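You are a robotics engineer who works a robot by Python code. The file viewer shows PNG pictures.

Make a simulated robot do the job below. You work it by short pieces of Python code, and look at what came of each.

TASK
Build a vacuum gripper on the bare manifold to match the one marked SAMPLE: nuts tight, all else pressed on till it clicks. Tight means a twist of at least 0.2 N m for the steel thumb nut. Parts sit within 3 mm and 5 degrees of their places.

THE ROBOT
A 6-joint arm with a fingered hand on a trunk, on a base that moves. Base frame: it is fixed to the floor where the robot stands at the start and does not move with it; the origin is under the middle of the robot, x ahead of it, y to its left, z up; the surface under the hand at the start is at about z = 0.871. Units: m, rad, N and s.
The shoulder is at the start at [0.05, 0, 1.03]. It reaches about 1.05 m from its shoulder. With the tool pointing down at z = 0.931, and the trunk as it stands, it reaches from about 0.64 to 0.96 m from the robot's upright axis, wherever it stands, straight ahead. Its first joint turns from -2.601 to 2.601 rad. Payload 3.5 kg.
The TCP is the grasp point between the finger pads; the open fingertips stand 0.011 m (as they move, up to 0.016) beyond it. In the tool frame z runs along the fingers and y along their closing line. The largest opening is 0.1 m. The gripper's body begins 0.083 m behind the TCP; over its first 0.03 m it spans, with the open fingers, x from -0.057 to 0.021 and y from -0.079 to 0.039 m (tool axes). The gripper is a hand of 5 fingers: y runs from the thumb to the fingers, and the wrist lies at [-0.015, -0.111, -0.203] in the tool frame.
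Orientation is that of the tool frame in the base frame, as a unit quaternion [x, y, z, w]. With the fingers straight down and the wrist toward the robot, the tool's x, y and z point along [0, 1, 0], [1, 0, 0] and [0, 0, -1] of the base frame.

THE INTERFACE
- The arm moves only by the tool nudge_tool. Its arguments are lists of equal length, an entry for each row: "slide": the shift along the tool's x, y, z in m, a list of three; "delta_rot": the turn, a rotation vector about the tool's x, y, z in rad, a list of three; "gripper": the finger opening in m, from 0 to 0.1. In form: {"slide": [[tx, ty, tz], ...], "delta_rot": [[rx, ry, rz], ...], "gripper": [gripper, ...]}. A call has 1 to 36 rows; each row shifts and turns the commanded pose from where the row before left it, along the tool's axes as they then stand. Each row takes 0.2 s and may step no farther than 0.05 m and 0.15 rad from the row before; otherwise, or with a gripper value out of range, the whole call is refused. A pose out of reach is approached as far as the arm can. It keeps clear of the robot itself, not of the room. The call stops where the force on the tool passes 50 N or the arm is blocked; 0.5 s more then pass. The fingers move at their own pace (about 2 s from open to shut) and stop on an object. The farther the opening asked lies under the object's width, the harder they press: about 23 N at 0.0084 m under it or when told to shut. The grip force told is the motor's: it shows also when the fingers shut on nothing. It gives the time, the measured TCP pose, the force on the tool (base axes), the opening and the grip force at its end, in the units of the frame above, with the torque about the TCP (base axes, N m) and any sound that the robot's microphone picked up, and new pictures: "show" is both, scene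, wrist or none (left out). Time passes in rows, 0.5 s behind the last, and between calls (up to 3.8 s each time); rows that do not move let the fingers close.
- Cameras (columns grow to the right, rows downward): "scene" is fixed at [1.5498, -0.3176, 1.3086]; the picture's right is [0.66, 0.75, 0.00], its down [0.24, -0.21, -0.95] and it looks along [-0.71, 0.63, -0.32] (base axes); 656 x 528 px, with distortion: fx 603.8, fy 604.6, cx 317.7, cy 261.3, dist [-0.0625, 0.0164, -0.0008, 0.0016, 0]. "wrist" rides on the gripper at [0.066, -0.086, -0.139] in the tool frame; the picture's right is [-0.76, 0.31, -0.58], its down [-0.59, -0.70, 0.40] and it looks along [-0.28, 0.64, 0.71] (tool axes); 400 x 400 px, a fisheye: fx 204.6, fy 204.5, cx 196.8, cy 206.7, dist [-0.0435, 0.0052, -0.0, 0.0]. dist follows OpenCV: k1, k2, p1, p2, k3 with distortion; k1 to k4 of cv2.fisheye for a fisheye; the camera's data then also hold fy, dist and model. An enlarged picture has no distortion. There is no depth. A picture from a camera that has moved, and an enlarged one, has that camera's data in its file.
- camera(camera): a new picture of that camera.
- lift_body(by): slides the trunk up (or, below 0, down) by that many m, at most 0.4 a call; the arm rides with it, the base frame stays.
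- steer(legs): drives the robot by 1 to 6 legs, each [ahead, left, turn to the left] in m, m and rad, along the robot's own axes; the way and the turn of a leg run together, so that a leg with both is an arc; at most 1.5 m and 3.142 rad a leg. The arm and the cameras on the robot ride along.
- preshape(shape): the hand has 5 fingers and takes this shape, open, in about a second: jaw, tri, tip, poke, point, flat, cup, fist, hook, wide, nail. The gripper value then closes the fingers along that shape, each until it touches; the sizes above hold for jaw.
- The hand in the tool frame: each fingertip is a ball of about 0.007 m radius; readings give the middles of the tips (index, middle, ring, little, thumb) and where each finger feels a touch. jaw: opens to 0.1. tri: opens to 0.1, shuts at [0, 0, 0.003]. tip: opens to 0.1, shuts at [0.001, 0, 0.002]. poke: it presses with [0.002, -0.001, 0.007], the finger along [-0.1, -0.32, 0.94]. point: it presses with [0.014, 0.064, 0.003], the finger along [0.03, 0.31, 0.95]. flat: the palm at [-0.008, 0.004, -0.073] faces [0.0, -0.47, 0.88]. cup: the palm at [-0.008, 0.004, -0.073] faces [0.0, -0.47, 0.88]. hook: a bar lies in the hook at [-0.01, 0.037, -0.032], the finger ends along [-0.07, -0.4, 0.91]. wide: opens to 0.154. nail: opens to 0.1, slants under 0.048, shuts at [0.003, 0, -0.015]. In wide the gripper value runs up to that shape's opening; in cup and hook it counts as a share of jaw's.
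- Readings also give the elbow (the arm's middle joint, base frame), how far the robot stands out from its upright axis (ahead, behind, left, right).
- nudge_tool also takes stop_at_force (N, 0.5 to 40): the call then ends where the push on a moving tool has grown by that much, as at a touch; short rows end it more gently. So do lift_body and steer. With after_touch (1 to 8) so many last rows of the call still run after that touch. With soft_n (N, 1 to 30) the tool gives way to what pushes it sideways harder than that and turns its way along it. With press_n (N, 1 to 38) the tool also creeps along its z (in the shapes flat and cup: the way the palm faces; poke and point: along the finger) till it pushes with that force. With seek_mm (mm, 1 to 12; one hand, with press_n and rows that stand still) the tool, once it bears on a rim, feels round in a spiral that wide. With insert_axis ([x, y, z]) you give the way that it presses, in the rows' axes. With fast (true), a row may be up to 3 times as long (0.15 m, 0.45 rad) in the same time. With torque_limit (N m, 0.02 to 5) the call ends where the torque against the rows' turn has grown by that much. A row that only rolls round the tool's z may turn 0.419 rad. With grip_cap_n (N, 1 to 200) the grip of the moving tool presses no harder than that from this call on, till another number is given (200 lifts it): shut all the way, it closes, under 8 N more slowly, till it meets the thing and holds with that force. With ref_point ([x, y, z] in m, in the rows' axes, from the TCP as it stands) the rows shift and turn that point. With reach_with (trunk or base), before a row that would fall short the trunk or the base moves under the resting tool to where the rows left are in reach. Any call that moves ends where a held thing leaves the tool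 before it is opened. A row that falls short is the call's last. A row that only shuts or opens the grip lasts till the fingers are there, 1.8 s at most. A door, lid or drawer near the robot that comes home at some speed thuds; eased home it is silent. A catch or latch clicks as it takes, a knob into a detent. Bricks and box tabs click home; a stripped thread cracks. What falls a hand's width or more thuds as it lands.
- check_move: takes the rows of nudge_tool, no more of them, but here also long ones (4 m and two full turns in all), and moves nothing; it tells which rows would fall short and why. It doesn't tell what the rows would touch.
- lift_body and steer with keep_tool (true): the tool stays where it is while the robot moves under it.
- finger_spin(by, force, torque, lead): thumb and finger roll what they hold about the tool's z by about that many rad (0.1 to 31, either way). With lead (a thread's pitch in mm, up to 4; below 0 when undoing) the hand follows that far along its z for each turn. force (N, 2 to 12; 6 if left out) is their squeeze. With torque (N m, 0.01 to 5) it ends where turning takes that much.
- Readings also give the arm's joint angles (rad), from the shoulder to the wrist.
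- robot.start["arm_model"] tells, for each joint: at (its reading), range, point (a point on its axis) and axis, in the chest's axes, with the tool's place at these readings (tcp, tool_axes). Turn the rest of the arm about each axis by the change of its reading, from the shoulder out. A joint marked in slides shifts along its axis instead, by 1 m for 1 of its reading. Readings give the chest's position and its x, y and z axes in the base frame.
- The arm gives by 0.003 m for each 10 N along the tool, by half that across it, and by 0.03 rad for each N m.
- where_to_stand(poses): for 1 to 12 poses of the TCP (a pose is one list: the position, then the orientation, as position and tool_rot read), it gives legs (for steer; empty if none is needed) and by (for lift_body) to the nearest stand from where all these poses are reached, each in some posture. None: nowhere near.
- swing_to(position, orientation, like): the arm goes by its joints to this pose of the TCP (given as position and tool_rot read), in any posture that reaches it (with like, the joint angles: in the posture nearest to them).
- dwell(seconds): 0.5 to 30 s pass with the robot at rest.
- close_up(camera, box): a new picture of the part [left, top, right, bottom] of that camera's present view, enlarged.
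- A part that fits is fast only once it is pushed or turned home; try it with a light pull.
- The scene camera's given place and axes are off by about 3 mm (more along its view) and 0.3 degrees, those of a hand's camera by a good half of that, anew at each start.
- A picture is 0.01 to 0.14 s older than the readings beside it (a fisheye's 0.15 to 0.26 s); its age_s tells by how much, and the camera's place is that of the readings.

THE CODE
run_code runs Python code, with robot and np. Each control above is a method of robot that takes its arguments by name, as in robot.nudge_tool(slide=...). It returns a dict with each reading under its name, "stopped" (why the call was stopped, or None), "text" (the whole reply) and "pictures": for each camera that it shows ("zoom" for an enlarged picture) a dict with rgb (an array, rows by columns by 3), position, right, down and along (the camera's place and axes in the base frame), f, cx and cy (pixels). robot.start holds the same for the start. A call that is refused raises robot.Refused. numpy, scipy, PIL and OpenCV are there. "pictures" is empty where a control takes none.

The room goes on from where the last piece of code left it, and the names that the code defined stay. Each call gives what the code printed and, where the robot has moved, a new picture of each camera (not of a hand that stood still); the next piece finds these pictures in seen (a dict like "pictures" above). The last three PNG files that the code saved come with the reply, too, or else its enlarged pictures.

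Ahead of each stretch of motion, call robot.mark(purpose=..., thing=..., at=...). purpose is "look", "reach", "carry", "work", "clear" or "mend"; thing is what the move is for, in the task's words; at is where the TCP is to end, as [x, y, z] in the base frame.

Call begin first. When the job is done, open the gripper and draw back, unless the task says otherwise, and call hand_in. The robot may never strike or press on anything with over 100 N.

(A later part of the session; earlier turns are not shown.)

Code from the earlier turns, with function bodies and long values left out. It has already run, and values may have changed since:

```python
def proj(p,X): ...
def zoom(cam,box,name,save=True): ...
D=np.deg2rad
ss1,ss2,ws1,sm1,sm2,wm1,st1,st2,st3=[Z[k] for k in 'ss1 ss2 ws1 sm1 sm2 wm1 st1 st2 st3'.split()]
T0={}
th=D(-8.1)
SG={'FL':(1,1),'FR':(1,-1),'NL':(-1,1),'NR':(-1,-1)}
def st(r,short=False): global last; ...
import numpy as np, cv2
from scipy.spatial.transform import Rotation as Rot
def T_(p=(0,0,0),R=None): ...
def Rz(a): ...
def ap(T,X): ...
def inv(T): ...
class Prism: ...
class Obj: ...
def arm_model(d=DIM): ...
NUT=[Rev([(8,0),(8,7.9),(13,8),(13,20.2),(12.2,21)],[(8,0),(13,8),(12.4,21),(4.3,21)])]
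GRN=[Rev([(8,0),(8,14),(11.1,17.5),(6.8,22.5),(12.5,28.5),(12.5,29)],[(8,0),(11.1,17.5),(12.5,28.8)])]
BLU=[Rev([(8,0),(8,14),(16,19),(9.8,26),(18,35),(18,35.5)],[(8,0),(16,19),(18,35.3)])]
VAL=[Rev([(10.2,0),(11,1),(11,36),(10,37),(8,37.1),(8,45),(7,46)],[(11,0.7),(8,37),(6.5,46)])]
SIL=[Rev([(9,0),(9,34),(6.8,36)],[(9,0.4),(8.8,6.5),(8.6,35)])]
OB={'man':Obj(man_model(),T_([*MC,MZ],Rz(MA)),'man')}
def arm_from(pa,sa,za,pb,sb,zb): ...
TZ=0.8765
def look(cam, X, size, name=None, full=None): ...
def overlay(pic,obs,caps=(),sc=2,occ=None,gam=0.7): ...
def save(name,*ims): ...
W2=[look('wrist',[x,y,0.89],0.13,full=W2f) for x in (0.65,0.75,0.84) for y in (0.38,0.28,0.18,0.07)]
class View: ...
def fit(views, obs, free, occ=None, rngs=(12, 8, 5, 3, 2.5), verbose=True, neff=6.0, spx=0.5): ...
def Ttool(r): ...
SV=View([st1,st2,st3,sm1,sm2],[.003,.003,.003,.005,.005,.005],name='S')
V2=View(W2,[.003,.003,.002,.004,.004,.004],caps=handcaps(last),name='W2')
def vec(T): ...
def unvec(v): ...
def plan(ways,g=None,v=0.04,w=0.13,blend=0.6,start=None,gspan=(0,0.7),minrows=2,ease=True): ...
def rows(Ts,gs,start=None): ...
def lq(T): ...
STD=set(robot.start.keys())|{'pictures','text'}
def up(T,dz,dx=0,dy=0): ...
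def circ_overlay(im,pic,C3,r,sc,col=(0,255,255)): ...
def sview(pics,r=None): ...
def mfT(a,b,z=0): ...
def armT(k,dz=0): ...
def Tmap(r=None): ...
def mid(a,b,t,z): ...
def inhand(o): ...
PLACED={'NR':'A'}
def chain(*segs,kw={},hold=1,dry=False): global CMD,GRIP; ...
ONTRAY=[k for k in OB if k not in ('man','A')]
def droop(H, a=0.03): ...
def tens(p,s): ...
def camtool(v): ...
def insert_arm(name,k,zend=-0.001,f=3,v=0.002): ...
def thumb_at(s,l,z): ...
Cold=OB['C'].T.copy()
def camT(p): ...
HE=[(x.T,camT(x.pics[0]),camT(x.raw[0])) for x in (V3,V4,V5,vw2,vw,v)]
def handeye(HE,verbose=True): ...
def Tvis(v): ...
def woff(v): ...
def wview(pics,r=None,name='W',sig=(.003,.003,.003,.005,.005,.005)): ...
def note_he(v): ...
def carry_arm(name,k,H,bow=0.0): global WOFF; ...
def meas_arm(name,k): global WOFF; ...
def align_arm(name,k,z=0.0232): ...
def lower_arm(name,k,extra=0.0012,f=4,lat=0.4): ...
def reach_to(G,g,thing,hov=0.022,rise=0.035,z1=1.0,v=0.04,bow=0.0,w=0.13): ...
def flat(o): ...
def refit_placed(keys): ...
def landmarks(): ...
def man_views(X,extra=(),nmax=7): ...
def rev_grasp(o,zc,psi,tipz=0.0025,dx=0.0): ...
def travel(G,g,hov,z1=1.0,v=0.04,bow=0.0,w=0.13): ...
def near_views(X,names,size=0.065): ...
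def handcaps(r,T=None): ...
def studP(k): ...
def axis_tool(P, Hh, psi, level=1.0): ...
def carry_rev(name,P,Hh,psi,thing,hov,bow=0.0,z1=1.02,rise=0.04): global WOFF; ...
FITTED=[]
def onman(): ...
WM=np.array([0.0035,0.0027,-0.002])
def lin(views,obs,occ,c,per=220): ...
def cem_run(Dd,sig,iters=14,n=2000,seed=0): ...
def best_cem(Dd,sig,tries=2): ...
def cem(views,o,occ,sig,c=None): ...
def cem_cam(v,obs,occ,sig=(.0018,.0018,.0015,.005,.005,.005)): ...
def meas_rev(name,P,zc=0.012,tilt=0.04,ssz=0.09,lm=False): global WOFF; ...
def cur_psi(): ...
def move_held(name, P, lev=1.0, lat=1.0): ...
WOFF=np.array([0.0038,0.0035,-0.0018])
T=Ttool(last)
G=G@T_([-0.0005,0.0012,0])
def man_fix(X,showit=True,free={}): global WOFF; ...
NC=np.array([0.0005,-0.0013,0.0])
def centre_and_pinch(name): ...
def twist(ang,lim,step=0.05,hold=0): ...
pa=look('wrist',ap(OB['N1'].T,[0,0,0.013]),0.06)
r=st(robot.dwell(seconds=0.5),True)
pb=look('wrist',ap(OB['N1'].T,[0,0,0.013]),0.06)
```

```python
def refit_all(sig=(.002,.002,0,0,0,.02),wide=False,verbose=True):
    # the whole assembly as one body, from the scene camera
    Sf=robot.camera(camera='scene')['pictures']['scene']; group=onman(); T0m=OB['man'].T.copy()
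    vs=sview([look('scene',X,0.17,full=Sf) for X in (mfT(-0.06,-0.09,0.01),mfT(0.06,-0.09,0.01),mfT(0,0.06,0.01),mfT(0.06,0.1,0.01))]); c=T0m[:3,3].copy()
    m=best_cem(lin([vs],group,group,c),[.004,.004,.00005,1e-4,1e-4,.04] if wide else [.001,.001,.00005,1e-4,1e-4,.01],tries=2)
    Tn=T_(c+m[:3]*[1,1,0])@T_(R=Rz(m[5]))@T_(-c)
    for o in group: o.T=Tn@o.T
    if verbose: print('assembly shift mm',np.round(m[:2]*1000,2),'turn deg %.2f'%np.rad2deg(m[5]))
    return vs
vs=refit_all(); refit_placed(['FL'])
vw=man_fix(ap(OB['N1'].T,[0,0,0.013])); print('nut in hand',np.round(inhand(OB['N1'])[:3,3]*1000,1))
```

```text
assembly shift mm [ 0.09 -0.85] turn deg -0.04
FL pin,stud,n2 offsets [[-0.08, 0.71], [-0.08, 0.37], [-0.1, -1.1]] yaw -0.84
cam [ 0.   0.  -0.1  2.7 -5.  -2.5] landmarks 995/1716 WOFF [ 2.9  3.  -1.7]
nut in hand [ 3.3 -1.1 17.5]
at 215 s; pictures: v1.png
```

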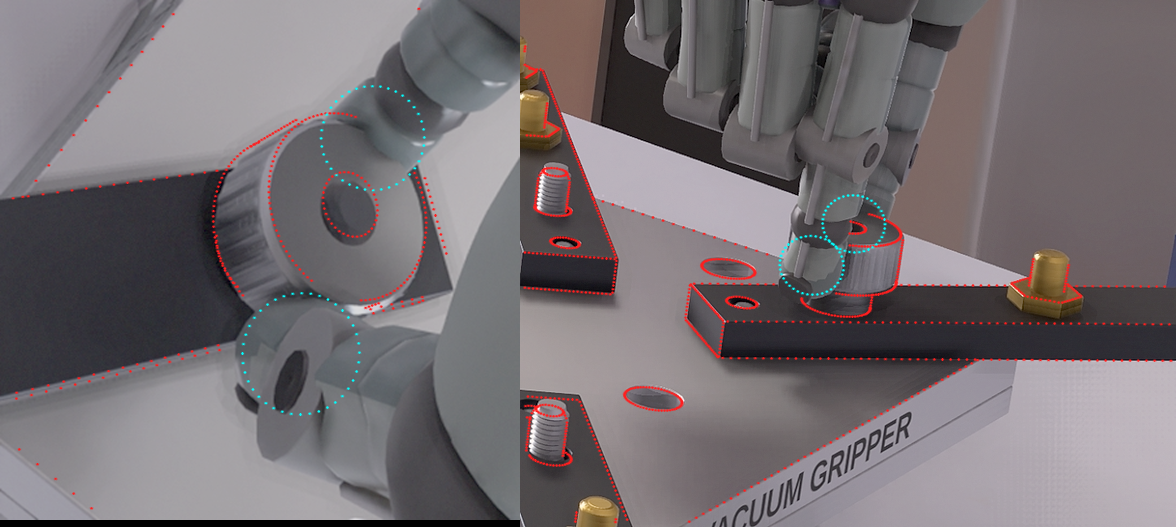

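```python
def refit_all(wide=False,verbose=True):
    Sf=robot.camera(camera='scene')['pictures']['scene']; group=onman(); T0m=OB['man'].T.copy(); c=T0m[:3,3].copy()
    vs=sview([look('scene',X,0.17,full=Sf) for X in (mfT(-0.06,-0.09,0.01),mfT(0.06,-0.09,0.01),mfT(0,0.06,0.01),mfT(0.06,0.1,0.01))])
    if wide:
        m=best_cem(lin([vs],group,group,c),[.004,.004,.00005,1e-4,1e-4,.04],tries=2); Tn=T_(c+m[:3]*[1,1,0])@T_(R=Rz(m[5]))@T_(-c)
        for o in group: o.T=Tn@o.T
    C0=camT(vs.pics[0]); vs.sig=np.array([.05,.05,0,0,0,.05]); fit([vs],group,{},rngs=(7,5,3,2.5),verbose=False); Tn=C0@inv(camT(vs.pics[0]))
    for o in group: o.T=Tn@o.T
    E=inv(T0m)@OB['man'].T
    if verbose: print('assembly shift mm',np.round((OB['man'].T[:2,3]-c[:2])*1000,2),'turn deg %.2f'%np.rad2deg(np.arctan2(E[1,0],E[0,0])),OB['man'].T[:3,3])
refit_all()
vs=sview([look('scene',X,0.17) for X in (mfT(-0.03,-0.05,0.01),mfT(0.03,0.05,0.01))]); fit([vs],[OB['man']],{'man':[.002,.002,0,0,0,.02]},occ=onman(),rngs=(5,3,2.5))
refit_placed(list(PLACED)); OB['N1'].T=T_(studP('FL')+[0,0,0.01])
robot.mark(purpose='work',thing='steel thumb nut',at=last['position'])
r=st(robot.nudge_tool(slide=[[0.001,0,0],[0.001,0,0],[0,0,0]],delta_rot=[[0,0,0.02],[0,0,0.02],[0,0,0]],gripper=[0.0]*3),True); print(r['touch'])
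r=twist(0.25,0.12)
```

```text
assembly shift mm [-0.05  0.78] turn deg 0.02 [1.1605 0.452  0.93  ]
 view S [ 2.9 -1.4 -3.9  0.7  4.9 -0.5] man 621/761
  man [1.1603 0.4522 0.93  ] axis [-0. -0.  1.] yaw -2.24 sd [0.  0.  0.  0.  0.  0.3]
NR pin,stud,n2 offsets [[-0.42, -0.21], [-0.42, 0.18], [-0.44, 1.84]] yaw 0.95
NL pin,stud,n2 offsets [[0.17, -0.56], [0.17, -0.84], [0.16, -2.03]] yaw -0.68
FR pin,stud,n2 offsets [[1.36, 0.7], [1.35, 1.08], [1.34, 2.69]] yaw 0.92
FL pin,stud,n2 offsets [[-0.42, -0.19], [-0.42, -0.52], [-0.43, -1.95]] yaw -0.82
t 215.6 p [1.1978, 0.5124, 0.9599] psi -86.22 z [-0.0059 -0.0022 -1.    ] F [-9.4, 0.4, -0.6] M [-0.05, -0.01, 0.19] op 0.0136 gf 23.3 stopped None
[[0.0007, 0.0108, 0.0029], None, None, None, [-0.0003, -0.0138, 0.0022]]
t 217.2 p [1.199, 0.5061, 0.9591] psi -98.72 z [-0.0028 -0.0098 -0.9999] F [-1.6, -8.0, -2.8] M [-0.03, -0.02, 0.01] op 0.0034 gf 22.4 stopped stopped in row 5: the held thing left the tool; the commanded pose is now the measured one
{'touch': [[0.0042, 0.0061, -0.0022], None, None, None, None], 'stopped in row 5': 'the held thing left the tool; the commanded pose is now the measured one'} [[0.0019, 0.0081, 0.0022], [0.0122, 0.0087, -0.0074]]
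at 217 s; pictures: scene, wrist, 638_zoom.png, 639_zoom.png, 640_zoom.png
```

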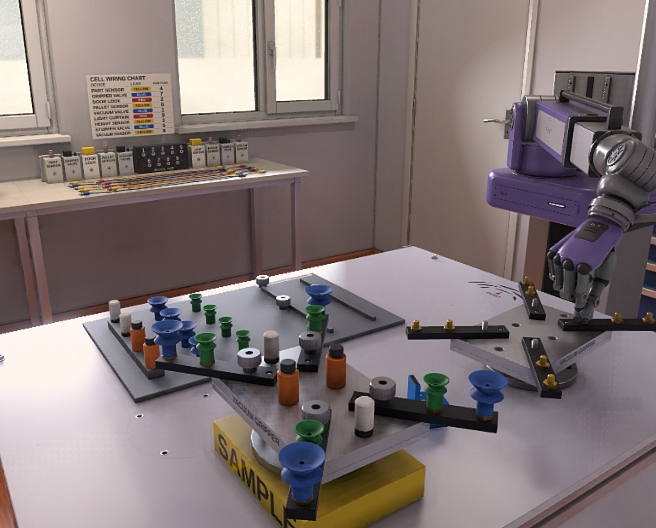

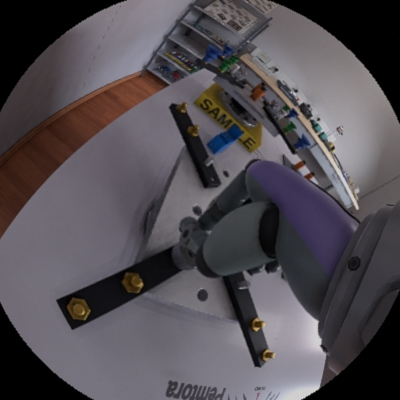

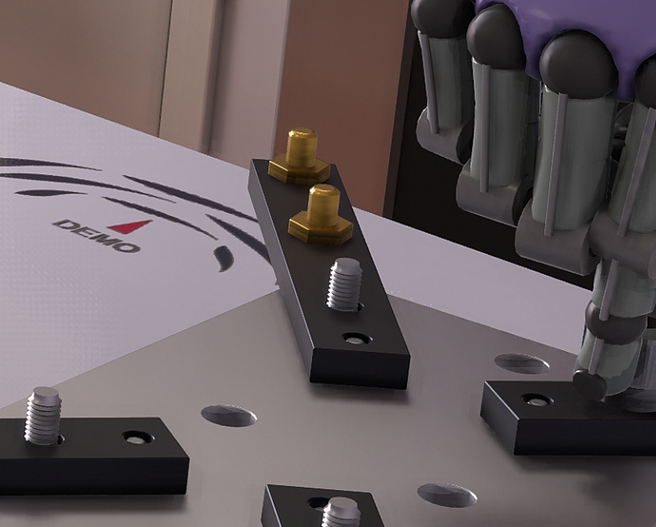

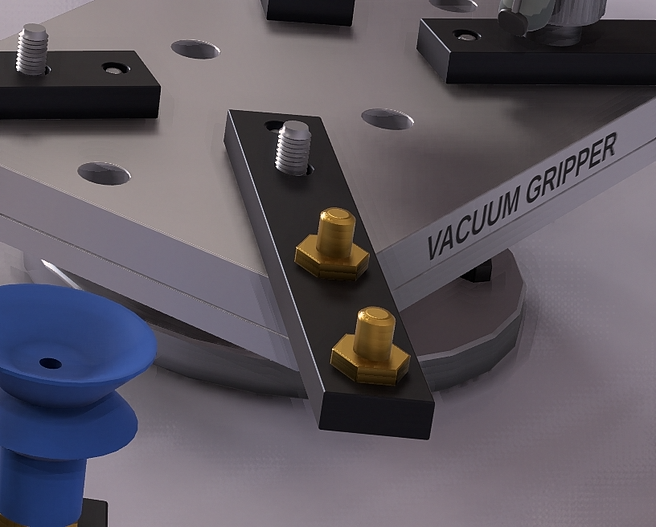

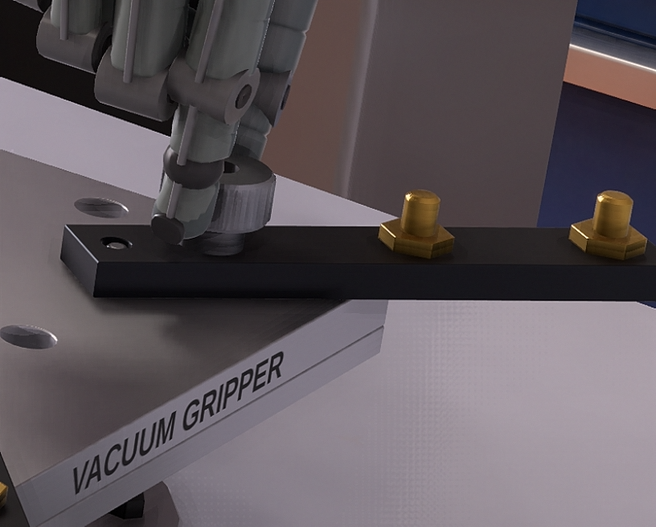

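```python
T=Ttool(last); GRIP=0.0
robot.mark(purpose='clear',thing='steel thumb nut',at=[float(x) for x in up(T,0.03)[:3,3]])
r=chain(([up(T,0.004,0,0.002)],0.02,dict(minrows=2)),([up(T,0.008,0,0.003)],0.04,dict(minrows=2)),hold=0)
def reach_to(G,g,thing,hov=0.022,rise=0.035,z1=1.0,v=0.04,bow=0.0,w=0.13):
    T=Ttool(last); v0=vec(T); v1=vec(G); z1=max(z1,T[2,3]+rise+0.01); z2=G[2,3]+hov+0.045
    robot.mark(purpose='reach',thing=thing,at=[float(x) for x in G[:3,3]])
    return chain(([up(T,rise),mid(v0,v1,0.12,z1),up(mid(v0,v1,0.55,z1),0,0,bow),mid(v0,v1,0.96,z2),up(G,hov+0.02),up(G,hov)],g,dict(v=v,w=w,gspan=(0.25,0.75))),hold=3)
def tray_fix(target,names,Xs=None,freeT=None):
    global WOFF
    Wf=robot.camera(camera='wrist')['pictures']['wrist']; obs=[OB[k] for k in names]; occ=[OB[k] for k in ONTRAY]
    Xs=Xs or [ap(o.T,[0,0,0.015]) for o in obs]; c=proj(Wf,np.array(Xs)); Xs=[X for X,q in zip(Xs,c) if np.hypot(q[0]-197,q[1]-207)<190 and q[1]<390]
    v=wview([look('wrist',X,0.07,full=Wf) for X in Xs]); cc=cem_cam(v,obs,occ)
    s=fit([v],obs,freeT or {},occ=occ,rngs=(6,4,2.5,2.5),verbose=False); WOFF=woff(v); note_he(v)
    print('cam',cc,{k[1]:'%d/%d'%(a[1],a[0]) for k,a in s.items()},'WOFF',np.round(WOFF*1000,1),'target in hand',np.round(inhand(OB[target])[:3,3]*1000,1))
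    save('v1',*[overlay(p,obs,v.caps,sc=1,gam=.5,occ=occ) for p in v.pics[:3]]); return v
WT=np.array([0.0015,0.003,-0.0018]); WOFF=WT.copy(); NZ=0.0142
def nut_grasp(k,psi): return rev_grasp(OB[k],NZ,psi,tipz=0.003)@T_([-0.0005,0.001,0])
G=nut_grasp('N2',D(-25))
r=reach_to(G,0.042,'steel thumb nut',hov=0.024)
v=tray_fix('N2',['N2','N4','N3']); refit_all(wide=True)
```

```text
t 219.6 p [1.2019, 0.5126, 0.9674] psi -98.60 z [-0.0023 -0.0038 -1.    ] F [0.7, 1.0, -0.5] M [-0.02, 0.0, -0.04] op 0.036 gf 0.1 stopped None
   rows 4 err mm [2.9 3.5 0.3] mrad [ 6.  -0.4  2. ] {'touch': [None, None, None, None, [-0.0038, -0.0252, 0.0028]]}
t 224.4 p [0.7373, 0.3924, 0.9188] psi -25.16 z [ 0.0005 -0.0044 -1.    ] F [0.1, 1.2, -0.1] M [-0.01, 0.0, -0.02] op 0.0337 gf 0.1 stopped None
   rows 19 err mm [-1.6 -1.8 -0.6] mrad [-4.4 -0.5 -2.8] {'mean force': [-0.08, -0.26, -0.14]}
cam [  3.   -2.4  -4.8  -2.8  30.7 -21. ] {'N2': '119/225', 'N4': '182/266'} WOFF [-0.3  4.1 -0.1] target in hand [ 2.8  1.6 42.3]
assembly shift mm [1.02 9.22] turn deg 7.10 [1.1614 0.4615 0.93  ]
at 227 s; pictures: scene, wrist, v1.png
```

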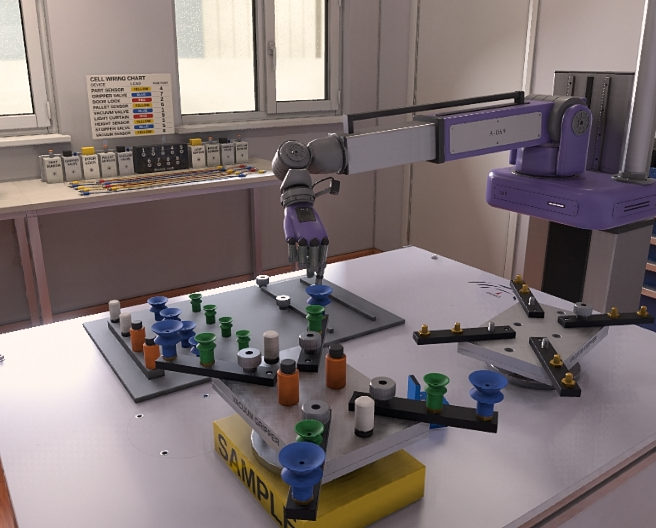

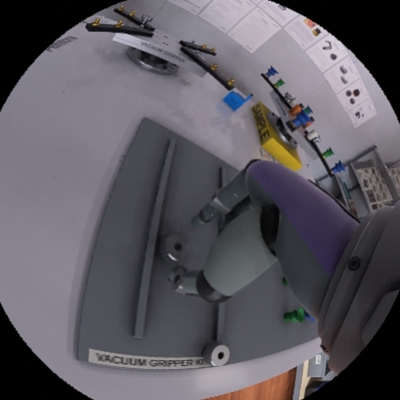

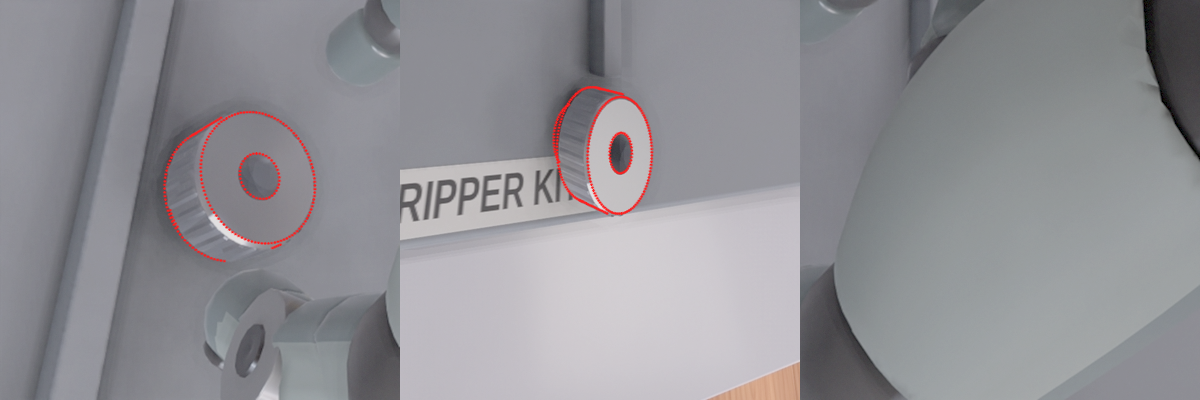

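```python
print(last['fingertips']); st(robot.dwell(seconds=0.5),True); print(last['fingertips'])
refit_all(wide=True)
def refit_man():
    Sf=robot.camera(camera='scene')['pictures']['scene']; vs=sview([look('scene',X,0.17,full=Sf) for X in (mfT(-0.03,-0.05,0.01),mfT(0.03,0.05,0.01))]); fit([vs],[OB['man']],{'man':[.002,.002,0,0,0,.02]},occ=onman(),rngs=(5,3,2.5)); return vs
vs=refit_man(); refit_placed(list(PLACED)); OB['N1'].T=T_(studP('FL')+[0,0,0.01])
save('v1',*[overlay(p,onman(),sc=1) for p in vs.pics])
```

```text
[[-0.0006, 0.0282, 0.0036], [-0.009, -0.0122, -0.0324], [-0.0234, -0.0166, -0.0413], [-0.034, -0.0162, -0.0489], [0.0002, -0.0294, 0.0026]]
t 229.8 p [0.7373, 0.3924, 0.9187] psi -25.16 z [ 0.0005 -0.0044 -1.    ] F [0.7, -0.1, 0.7] M [-0.02, -0.02, 0.01] op 0.0337 gf 0.0 stopped None
[[-0.0006, 0.0282, 0.0036], [-0.009, -0.0122, -0.0324], [-0.0234, -0.0166, -0.0413], [-0.034, -0.0162, -0.0489], [0.0002, -0.0294, 0.0026]]
assembly shift mm [-0.02 -0.04] turn deg 0.01 [1.1613 0.4614 0.93  ]
 view S [ 2.9 -1.4 -3.9  0.7  4.9 -0.5] man 633/794
  man [1.1613 0.4613 0.93  ] axis [-0. -0.  1.] yaw 4.91 sd [0.  0.  0.  0.  0.  0.3]
NR pin,stud,n2 offsets [[-0.5, -0.31], [-0.5, 0.18], [-0.52, 2.29]] yaw 1.21
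NL pin,stud,n2 offsets [[0.16, -0.18], [0.15, -0.94], [0.1, -4.21]] yaw -1.87
FR pin,stud,n2 offsets [[0.49, -0.34], [0.48, 0.25], [0.45, 2.77]] yaw 1.44
FL pin,stud,n2 offsets [[-0.31, -0.27], [-0.31, -0.59], [-0.32, -1.98]] yaw -0.79
at 234 s; pictures: scene, wrist, v1.png
```

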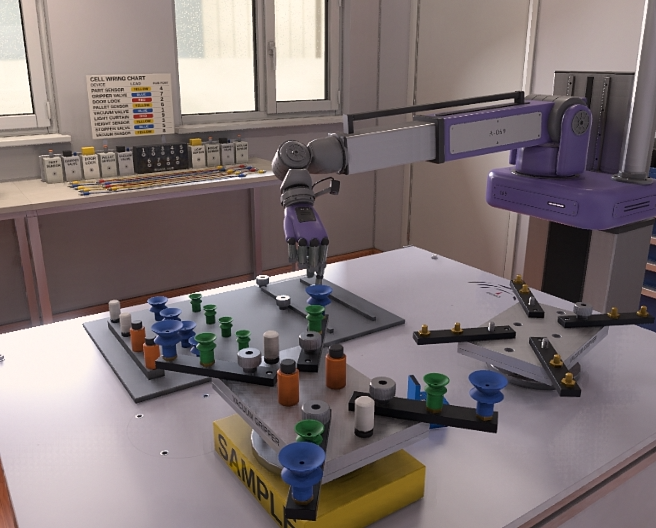

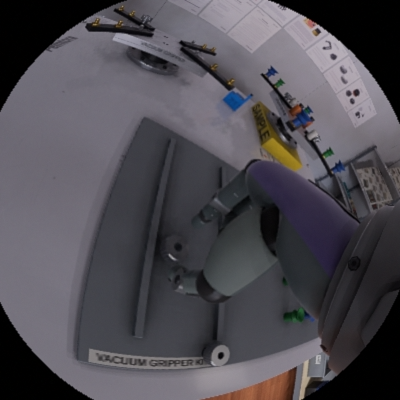

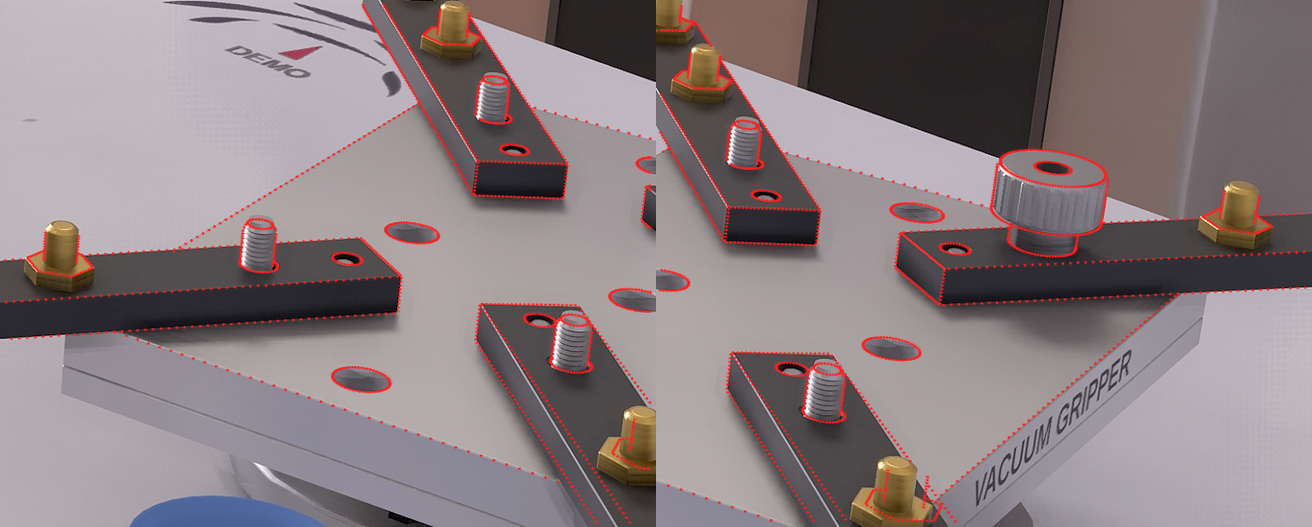

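```python
def refit_placed(keys,wide=True,pr=True):
    Sf=robot.camera(camera='scene')['pictures']['scene']; out={}
    for k in keys:
        o=OB[PLACED[k]]; flat(o); vs=sview([look('scene',ap(o.T,[0.064,0,0.008]),0.17,full=Sf)])
        if wide: cem([vs],o,onman(),[.0005,.0005,1e-5,1e-5,1e-5,.025],c=ap(o.T,[0.012,0,0])); flat(o)
        s=fit([vs],[o],{o.name:[.002,.002,0,0,0,.02]},occ=onman(),rngs=(4,2.5,2.5),verbose=False)
        E=inv(armT(k))@o.T; out[k]=E
        if pr: print(k,'pin,stud,n2 offsets',np.round((ap(E,[[0,0,0],[0.0234,0,0],[0.1237,0,0]])*1000-[[0,0,0],[23.4,0,0],[123.7,0,0]])[:,:2],2).tolist(),'yaw %.2f'%np.rad2deg(np.arctan2(E[1,0],E[0,0])),list(s.values()))
    return out
refit_placed(list(PLACED))
# the sample
ctr=np.mean([P_ for P_ in (np.array([1.0656,0.1012]),np.array([1.0546,0.0217]),np.array([1.1857,0.0036]),np.array([1.1964,0.0833]))],0)
Tsm=T_([ctr[0]+0.001,ctr[1],0.9715],Rz(D(82.2))); smp={}
Tkeep=OB['man'].T.copy(); OB['man'].T=Tsm.copy()
for k in SG:
    A=armT(k); smp['a'+k]=Obj(arm_model()[:3],A,'a'+k); smp['n'+k]=Obj(NUT,A@T_([0.0234,0,0.01]),'n'+k); smp['g'+k]=Obj(GRN,A@T_([0.0755,0,0.014]),'g'+k); smp['b'+k]=Obj(BLU,A@T_([0.1237,0,0.014]),'b'+k)
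for i,sg in enumerate((1,-1)): smp['v%d'%i]=Obj(VAL,Tsm@T_([sg*0.03,0,0]),'v%d'%i); smp['s%d'%i]=Obj(SIL,Tsm@T_([0,sg*0.0884,0]),'s%d'%i)
OB['man'].T=Tkeep
Sf=robot.camera(camera='scene')['pictures']['scene']
vsm=sview([zoom('scene',b,'tmp',False) for b in ([140,310,320,455],[260,295,440,440],[335,345,515,490],[225,383,405,528])]); vsm.caps=()
grp=list(smp.values()); c=Tsm[:3,3]; m=best_cem(lin([vsm],grp,grp,c),[.002,.002,.0015,1e-4,1e-4,.01]); print(m)
Tn=T_(c+m[:3])@T_(R=Rz(m[5]))@T_(-c)
for o in grp: o.T=Tn@o.T
Tsm=Tn@Tsm
fit([vsm],grp,{o.name:([.002,.002,0,0,0,.02] if o.name[0]=='a' else [.0002,.0002,.002,0,0,0]) for o in grp},rngs=(8,5,3,2.5),verbose=False)
for o in grp:
    E=inv(Tsm)@o.T; print(o.name,np.round(E[:3,3]*1000,1),'yaw %.2f'%np.rad2deg(np.arctan2(E[1,0],E[0,0])) if o.name[0]=='a' else '',end='; ')
save('v1',overlay(vsm.pics[0],grp,sc=1),overlay(vsm.pics[2],grp,sc=1))
```

```text
NR pin,stud,n2 offsets [[-0.47, -0.31], [-0.48, 0.19], [-0.5, 2.32]] yaw 1.22 [[478, 455]]
NL pin,stud,n2 offsets [[0.41, -0.22], [0.4, -0.98], [0.34, -4.24]] yaw -1.86 [[474, 421]]
FR pin,stud,n2 offsets [[0.25, -0.2], [0.25, -0.35], [0.25, -1.01]] yaw -0.38 [[491, 424]]
FL pin,stud,n2 offsets [[-0.29, -0.26], [-0.3, -0.59], [-0.31, -1.97]] yaw -0.79 [[438, 383]]
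[-0.0009 -0.0004 -0.0003 -0.0007  0.0005 -0.0006]
aFL [25.6 48.1  0. ] yaw 50.23; nFL [40.3 66.2 10. ] ; gFL [ 73.5 106.2  14. ] ; bFL [104.4 143.3  14.3] ; aFR [ 25.2 -49.   -0. ] yaw -50.39; nFR [ 40.3 -66.2   9.8] ; gFR [  73.6 -106.5   13.8] ; bFR [ 104.3 -143.7   14.2] ; aNL [-25.4  48.3  -0. ] yaw 129.58; nNL [-40.   66.2  10.1] ; gNL [-73.4 106.2  14.1] ; bNL [-104.2  143.2   14.6] ; aNR [-24.8 -48.5   0. ] yaw -129.75; nNR [-40.1 -66.2   9.8] ; gNR [ -73.3 -106.5   14. ] ; bNR [-104.2 -143.7   14.6] ; v0 [30.2 -0.  -0.2] ; s0 [ 0.2 88.3 -0.3] ; v1 [-30.   -0.   -0.1] ; s1 [  0.1 -88.4  -0.5] ;
at 244 s; pictures: v1.png
```

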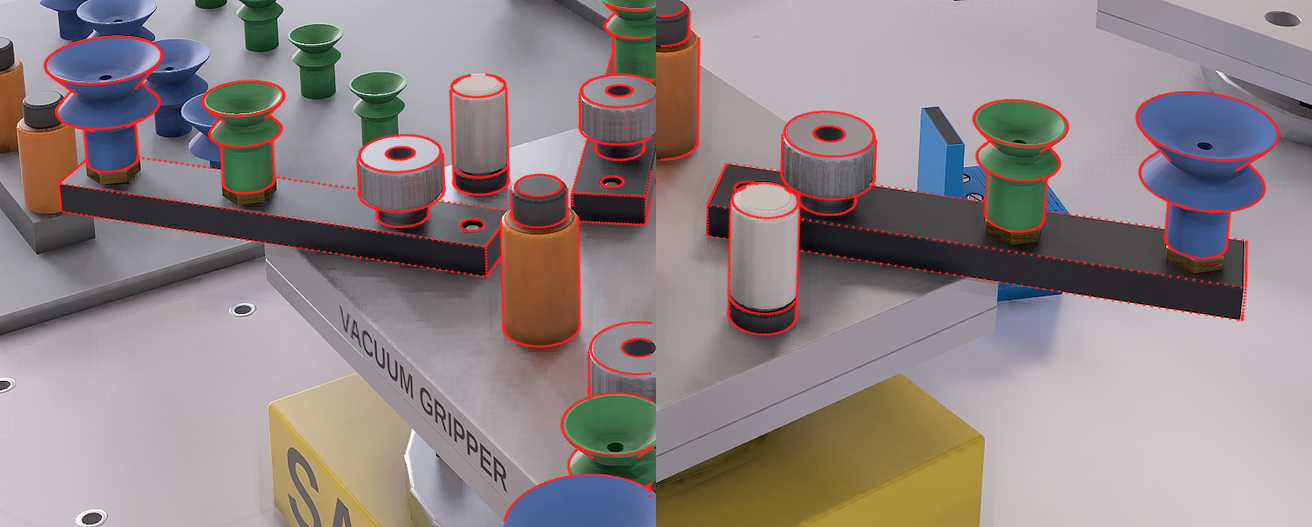

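```python
RAIL=[Prism([(-119.5,-3.9),(119.5,-3.9),(119.5,3.9),(-119.5,3.9)],0,7.8,which='t')]
OB['R1']=Obj(RAIL,T_([0.775,0.415,TZ],Rz(th)),'R1'); OB['R2']=Obj(RAIL,T_([0.762,0.3253,TZ],Rz(th)),'R2')
oldarms=[Obj(arm_model(),T,'x%d'%i) for i,T in enumerate([Cold,arm_from(T0['Bstud'],23.2,10,T0['Bn2'],124,23.5),arm_from(T0['Dn1'],76.2,23.5,T0['Dn2'],124,23.5)])]
vv=[View([W2[i] for i in (0,1,4,5,8,9)],np.zeros(6),V2.caps,'W2'),View([st2,st3],np.zeros(6),(),'S')]
for a,b in zip(vv,(V2,SV)): a.d=b.d.copy(); a.d0=b.d.copy()
fit(vv,[OB['R1'],OB['R2']],{k:[.002,.002,.0005,0,0,.005] for k in ('R1','R2')},occ=[OB['R1'],OB['R2']]+oldarms,rngs=(5,3,2.5))
ONTRAY+=['R1','R2']; HE.pop(); WOFF=WT.copy()
v=tray_fix('N2',['N2','N4','R1','R2'],Xs=[ap(OB['N2'].T,[0,0,0.015]),ap(OB['N4'].T,[0,0,0.015]),ap(OB['R1'].T,[-0.11,0,0.005]),ap(OB['R1'].T,[0.1,0,0.005])])
```

```text
view W2 [-0.1  4.1 -1.3  3.3  2.9  0.1] R1 406/431 R2 549/591
 view S [ 2.9 -1.4 -3.9  0.7  4.9 -0.5] R2 100/194 R1 96/200
  R1 [0.7749 0.4149 0.876 ] axis [0. 0. 1.] yaw -8.21 sd [0.3 0.  0.1 0.  0.  0.5]
  R2 [0.7602 0.3253 0.8762] axis [-0.  0.  1.] yaw -8.19 sd [0.1 0.  0.1 0.  0.  0.5]
cam [ 1.9 -1.1 -2.7 -0.7 10.9 -7.5] {'N2': '115/224', 'R1': '196/210', 'N4': '186/266'} WOFF [ 0.1  3.6 -0.9] target in hand [ 3.   1.1 41.4]
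at 246 s; pictures: v1.png
```

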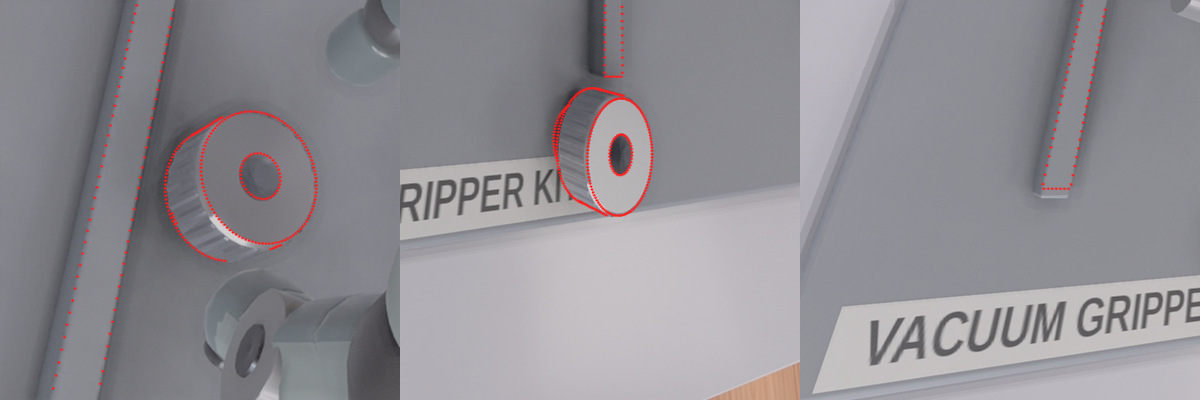

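```python
for k in ('R1','R2'): OB[k].prims=[Prism([(-121,-3.9),(121,-3.9),(121,3.9),(-121,3.9)],0,7.8,which='t')]
OB['R1'].T[0,3]-=0.001
def grab(G,g_open,thing,v=0.01,hold=0):
    robot.mark(purpose='reach',thing=thing,at=[float(x) for x in G[:3,3]]); T=Ttool(last); dz=T[2,3]-G[2,3]
    return chain(([up(G,0.65*dz),G],g_open,dict(v=v,blend=0.4)),([G],0.0,dict(minrows=1)),hold=hold)
def held(r,idx=(0,4)):
    tc=r.get('touch'); return bool(tc) and all(tc[i] is not None for i in idx) and r['opening']>0.004
def carry_rev(name,P,Hh,psi,thing,hov,bow=0.0,z1=1.02,rise=0.04):
    global WOFF
    WOFF=WM.copy(); Tp=axis_tool(P+[0,0,hov],Hh,psi); T=Ttool(last); v0=vec(T); v1=vec(Tp); z1=max(z1,Tp[2,3]+0.03)
    robot.mark(purpose='carry',thing=thing,at=[float(x) for x in up(Tp,-hov)[:3,3]])
    r=chain(([up(T,rise),up(mid(v0,v1,0.12,T[2,3]+rise+0.04),0,0,bow*0.6),up(mid(v0,v1,0.5,z1),0,0,bow),mid(v0,v1,0.97,z1),Tp],None,dict(v=0.035,w=0.12)),hold=3)
    OB[name].T=Tmap()@Hh
    if name in ONTRAY: ONTRAY.remove(name)
WM=np.array([0.0035,0.0032,-0.0018])
G=nut_grasp('N2',D(-25)); r=grab(G,0.038,'steel thumb nut'); print(r['fingertips'])
HN=T_([0.0005,-0.0014,0.017],np.diag([1.,-1,-1]))
if held(r):
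    P=studP('FR'); carry_rev('N2',P,HN,D(-105),'steel thumb nut',0.026,bow=0.02)
    vw,vs=meas_rev('N2',P)
```

```text
t 249.1 p [0.7395, 0.3941, 0.896] psi -25.16 z [ 0.0061  0.0015 -1.    ] F [0.2, -1.2, 0.6] M [-0.02, -0.06, 0.02] op 0.0218 gf 23.2 stopped None
   rows 6 err mm [-0.8  0.5  1.5] mrad [ 1.5 -6.1 -2.8] {'touch': [[0.0001, 0.0108, 0.0027], None, None, None, [0.0006, -0.0153, 0.0026]]}
[[0.0013, 0.0159, 0.0031], [-0.0099, -0.013, -0.0352], [-0.0234, -0.0177, -0.0435], [-0.0328, -0.0166, -0.051], [0.0008, -0.0201, 0.0016]]
t 253.7 p [1.203, 0.3972, 0.9712] psi -104.59 z [-0.0025 -0.0037 -1.    ] F [-0.7, -0.1, -0.7] M [0.03, 0.0, -0.01] op 0.0163 gf 23.6 stopped None
   rows 21 err mm [ 0.3  2.9 -3.6] mrad [-3.7  2.5  7.1] {'mean force': [0.23, -0.08, -0.27], 'touch': [[0.0014, 0.011, 0.0026], None, None, None, [0.003, -0.0147, 0.0028]]}
cam [-0.5  1.7 -0.1 -1.7 -3.4  2.2] cem [  0.8   0.9   0.  -28.  -32.2   0. ] inliers {'W': '108/172', 'S': '159/197'} landmarks 1083/1564 WOFF [ 3.8  1.4 -1.8] strain [0.  0.1 0.2]
offset mm [ 2.2   1.69 22.41] tilt deg [-2.54  0.84] in hand [ 1.9 -2.4 17. ] [-2.8  0.1]
at 254 s; pictures: scene, wrist, v1.png
```

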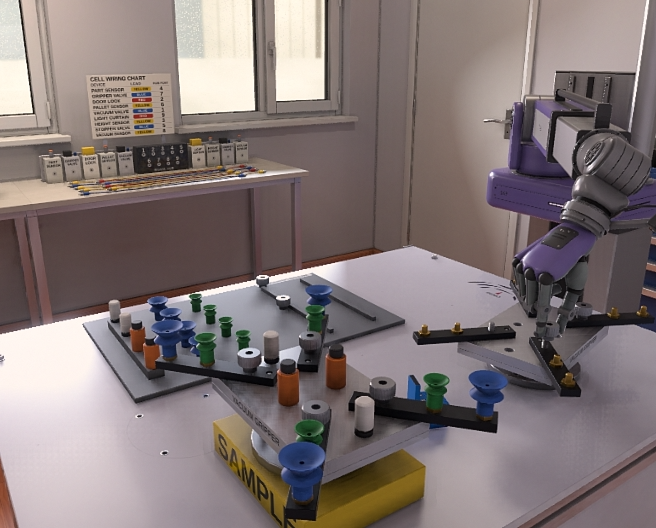

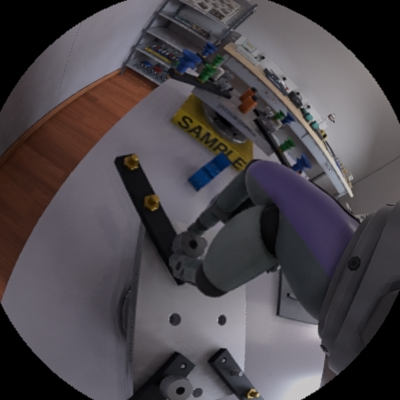

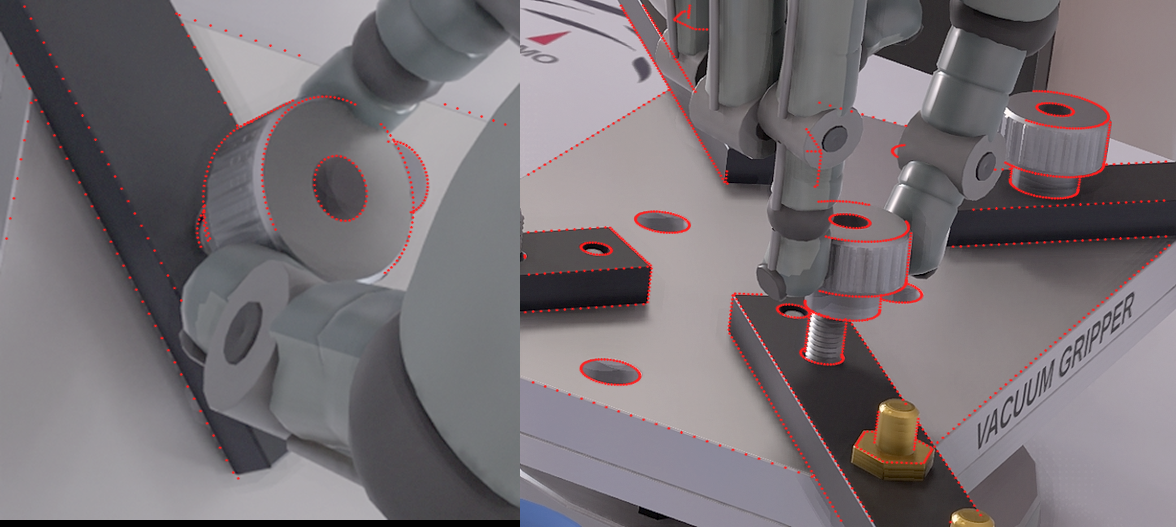

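```python
def set_est(T):
    global last
    last=dict(last); last['position']=T[:3,3].tolist(); last['tool_rot']=Rot.from_matrix(T[:3,:3]).as_quat().tolist()
def blendT(A,B,gp,gr):
    return T_(A[:3,3]+gp*(B[:3,3]-A[:3,3]),Rot.from_rotvec(gr*Rot.from_matrix(B[:3,:3]@A[:3,:3].T).as_rotvec()).as_matrix()@A[:3,:3])
def chain(*segs,kw={},hold=1,dry=False):
    global GRIP,CMD,RAW
    g0=GRIP; Ts=[];gs=[];T=Ttool(last)
    for ways,g,k in segs:
        a,b=plan(ways,g,start=T,**k); Ts+=a; gs+=list(b); T=a[-1]; GRIP=float(b[-1])
    Ts+=[T]*hold; gs+=[gs[-1]]*hold; A=np.array([lq(T) for T in Ts]); rw=rows(Ts,gs); g1=GRIP; GRIP=g0
    info='rows %d L %.3f..%.3f q6max %.2f'%(len(Ts),A[:,0].min(),A[:,0].max(),A[:,1].max())
    if len(Ts)>36: raise Exception(info)
    c=robot.check_move(**rw)['text'].split('\n')[0]
    if dry: print(info,c); return Ts
    if not c.startswith('every row is in reach'): raise Exception(info+' '+c)
    r=robot.nudge_tool(**rw,**kw); GRIP=g1; CMD=Ts[-1]; st(r,True); E=Ttool(r); RAW=E
    print('   rows',len(Ts),'err mm',np.round((E[:3,3]-CMD[:3,3])*1000,1),'mrad',np.round(Rot.from_matrix(E[:3,:3]@CMD[:3,:3].T).as_rotvec()*1000,1),{k:v for k,v in r.items() if k not in STD and 'joints allow' not in k and not k.startswith('stopped')})
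    far=np.linalg.norm(CMD[:3,3]-Ts[0][:3,3])>0.1
    if r['stopped'] or 'press_n' in kw: set_est(blendT(CMD,E,1.0,0.3 if Rot.from_matrix(E[:3,:3]@CMD[:3,:3].T).magnitude()<0.015 else 1.0))
    elif np.linalg.norm(r['ft_force'])<2.5: set_est(blendT(CMD,E,0.5 if far else 0.25,0.25))
    else: set_est(CMD)
    return r
def wait(s=0.5):
    T=Ttool(last); r=robot.dwell(seconds=s); st(r,True); set_est(T); return r
def align_rev(name,P,z,thing,lev=1.0,**k):
    Hh=inhand(OB[name]); T=move_held(name,P+[0,0,z],lev); robot.mark(purpose='carry',thing=thing,at=[float(x) for x in up(T,-0.008)[:3,3]])
    r=chain(([T],None,dict(v=0.003,w=0.03,minrows=2,ease=False)),hold=2); OB[name].T=Tmap()@Hh; return meas_rev(name,P,**k)
vw,vs=align_rev('N2',P,0.0232,'steel thumb nut',lev=0.7)
```

```text
t 254.5 p [1.2023, 0.395, 0.9719] psi -104.59 z [-0.0329  0.0103 -0.9994] F [0.5, -0.7, -1.5] M [-0.02, 0.02, -0.01] op 0.0163 gf 23.0 stopped None
   rows 4 err mm [ 1.  -0.3 -0.1] mrad [ 3.7 -0.6 -0.1] {'mean force': [-0.18, 0.09, -0.24], 'touch': [[0.0012, 0.0114, 0.0028], None, None, None, [0.0015, -0.0142, 0.0025]]}
cam [ 0.4  0.2 -0.4 -7.6  0.5  2.2] cem [ -0.6   0.2   0.4 -11.    7.8  -0. ] inliers {'W': '114/175', 'S': '123/193'} landmarks 1143/1614 WOFF [ 3.2  1.3 -1.5] strain [-0.   0.1  0.3]
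offset mm [-1.04  0.16 23.76] tilt deg [-0.54 -0.62] in hand [ 1.1 -2.7 16.7] [-2.3  0.8]
at 255 s; pictures: scene, wrist, v1.png
```

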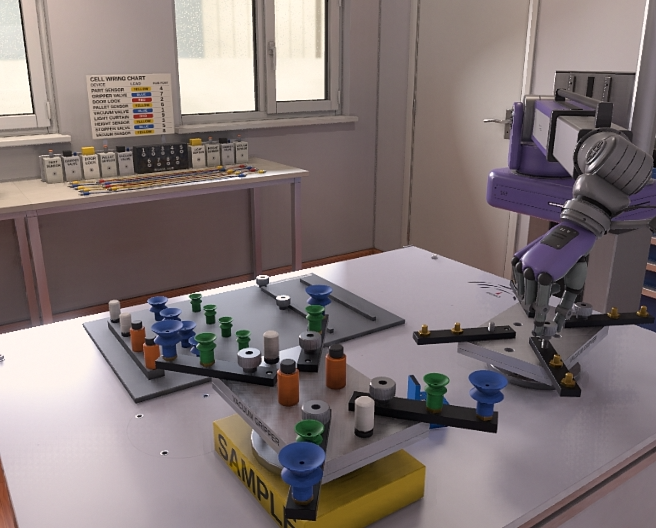

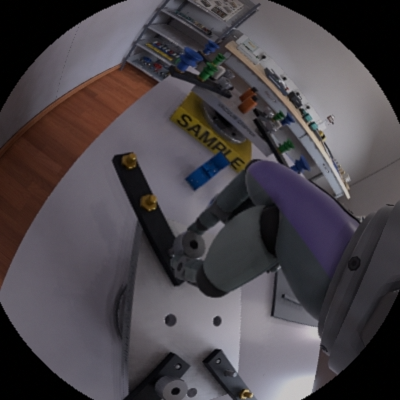

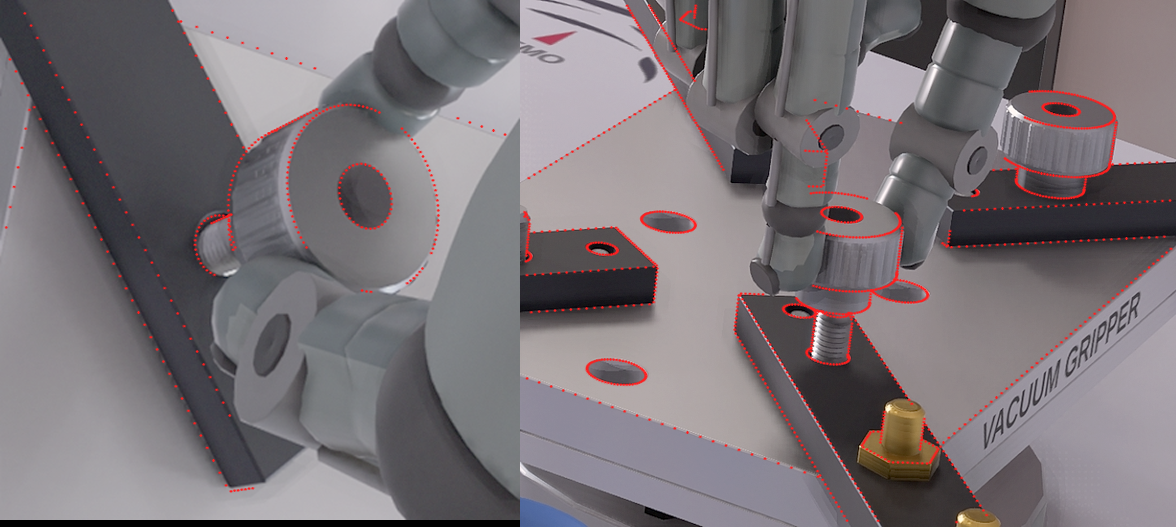

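```python
def lower_rev(name,P,zend,thing,f=2.5,v=0.001,lat=0.8,lev=0.0,**k):
    Hh=inhand(OB[name]); z0=OB[name].T[2,3]-P[2]; T1=move_held(name,P+[0,0,z0-0.0008],lev,lat); T2=move_held(name,P+[0,0,zend],lev,lat)
    robot.mark(purpose='carry',thing=thing,at=[float(x) for x in T2[:3,3]])
    r=chain(([T1],None,dict(minrows=2,v=0.002)),([T2],None,dict(v=v,ease=False)),hold=0,kw=dict(stop_at_force=f)); wait(0.5)
    OB[name].T=Tmap()@Hh; return meas_rev(name,P,**k)
vw,vs=lower_rev('N2',P,0.0135,'steel thumb nut')
```

```text
t 257.2 p [1.2026, 0.3946, 0.9658] psi -104.59 z [-0.0329  0.0103 -0.9994] F [1.7, -1.6, -0.3] M [0.03, 0.02, 0.03] op 0.0148 gf 23.3 stopped stopped in row 11: the force on the tool changed by as much as was asked; the commanded pose now lies on the row's line, as far along as the tool got
   rows 12 err mm [ 0.2 -0.5  4.1] mrad [ 2.8 -0.4 -0.1] {'touch': [[0.0008, 0.0112, 0.0024], None, None, None, [0.0014, -0.014, 0.0026]]}
t 257.8 p [1.2026, 0.3946, 0.9658] psi -104.59 z [-0.0329  0.0103 -0.9994] F [1.6, -1.3, -1.2] M [-0.05, -0.02, 0.03] op 0.0148 gf 22.8 stopped None
cam [-0.3 -0.4  1.9 -5.  -1.7  1.3] cem [ -0.3  -0.   -0.5 -31.8   0.9  -0. ] inliers {'W': '105/166', 'S': '140/193'} landmarks 1047/1483 WOFF [ 3.6  1.9 -3.3] strain [0.1 0.1 0.3]
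offset mm [ 0.35 -0.22 15.17] tilt deg [-1.36  0.36] in hand [ 1.2 -2.3 17.4] [-3.4  0. ]
at 258 s; pictures: scene, wrist, v1.png
```

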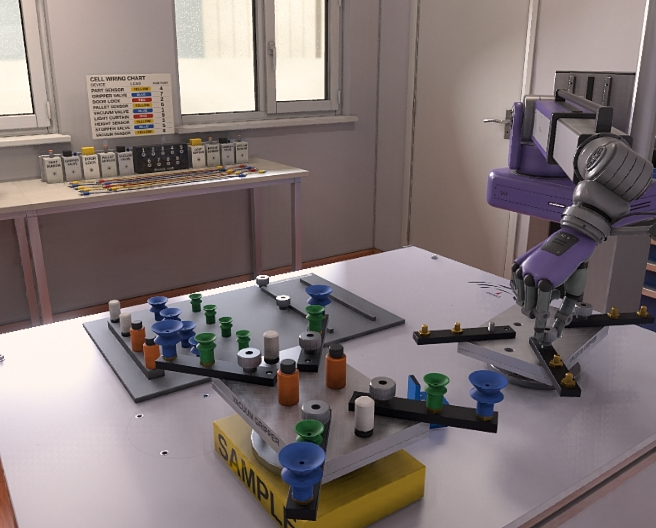

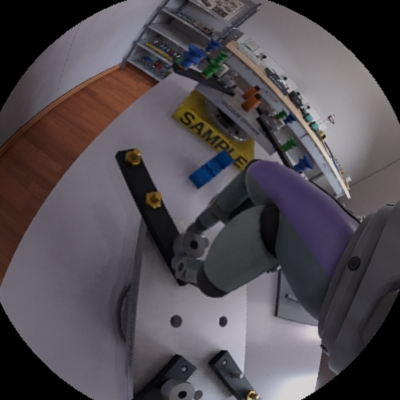

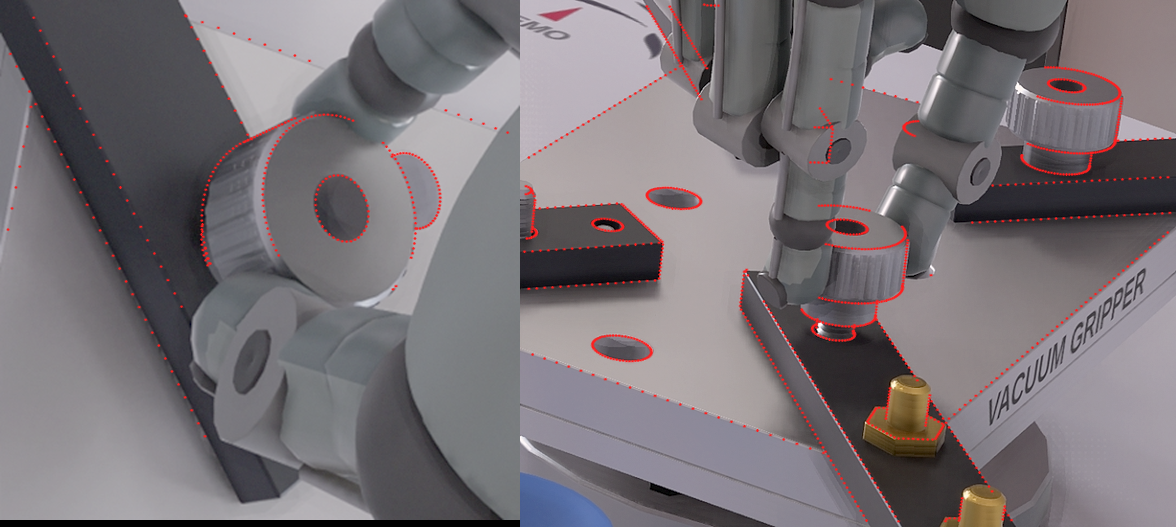

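```python
def spin(name,P,by):
    global GRIP
    robot.mark(purpose='work',thing='steel thumb nut',at=[float(x) for x in up(Ttool(last),-by/6.283*0.00125)[:3,3]]); T=Ttool(last); z0=OB[name].T[2,3]
    r=robot.finger_spin(by=by,lead=1.25); st(r,True); print({k:v for k,v in r.items() if k not in STD and 'joints allow' not in k},np.array(r['fingertips'])[[0,4]].tolist())
    E=Ttool(r); print('hand moved',np.round((E[:3,3]-T[:3,3])*1000,1)); set_est(blendT(T,E,1.0,0.3 if Rot.from_matrix(E[:3,:3]@T[:3,:3].T).magnitude()<0.015 else 1.0)); GRIP=r['opening']; wait(0.5)
    return nut_height(name,P,max(P[2]+0.01,z0+E[2,3]-T[2,3]))
def nut_height(name,P,zguess):
    o=OB[name]; o.T=T_([P[0],P[1],zguess]); vs=sview([look('scene',ap(o.T,[0,0,0.01]),0.09)]); occ=[q for q in onman() if q is not o]+[o]
    cem([vs],o,occ,[1e-5,1e-5,0.0015,1e-5,1e-5,0]); s=fit([vs],[o],{name:[.0003,.0003,.003,.005,.005,0]},occ=occ,rngs=(4,2.5,2.5),verbose=False)
    print('nut offset',np.round((o.T[:3,3]-P)*1000,2),list(s.values())); save('v1',overlay(vs.pics[0],occ,vs.caps,sc=1),cv2.resize(overlay(look('wrist',ap(o.T,[0,0,0.012]),0.065),[],sc=1,gam=.5),(527,527))); return o.T[2,3]-P[2]-0.01
gap=spin('N2',P,22.0)
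```

```text
t 347.9 p [1.2183, 0.3938, 0.961] psi -108.19 z [-0.0359  0.0159 -0.9992] F [0.6, 0.4, 0.3] M [-0.01, -0.04, 0.02] op 0.0338 gf 0.0 stopped None
{'mean force': [1.61, 0.69, 0.23], 'fingers rolled': 21.101, 'strokes': 30} [[0.0003, 0.0261, 0.0043], [-0.0004, -0.0266, 0.0025]]
hand moved [15.7 -0.8 -4.8]
t 348.4 p [1.2184, 0.3938, 0.961] psi -108.19 z [-0.0359  0.0159 -0.9992] F [-0.4, 0.1, -0.1] M [-0.02, 0.03, -0.06] op 0.0338 gf 0.2 stopped None
nut offset [-0.25 -0.19 11.31] [[145, 28]]
at 348 s; pictures: scene, wrist, v1.png
```

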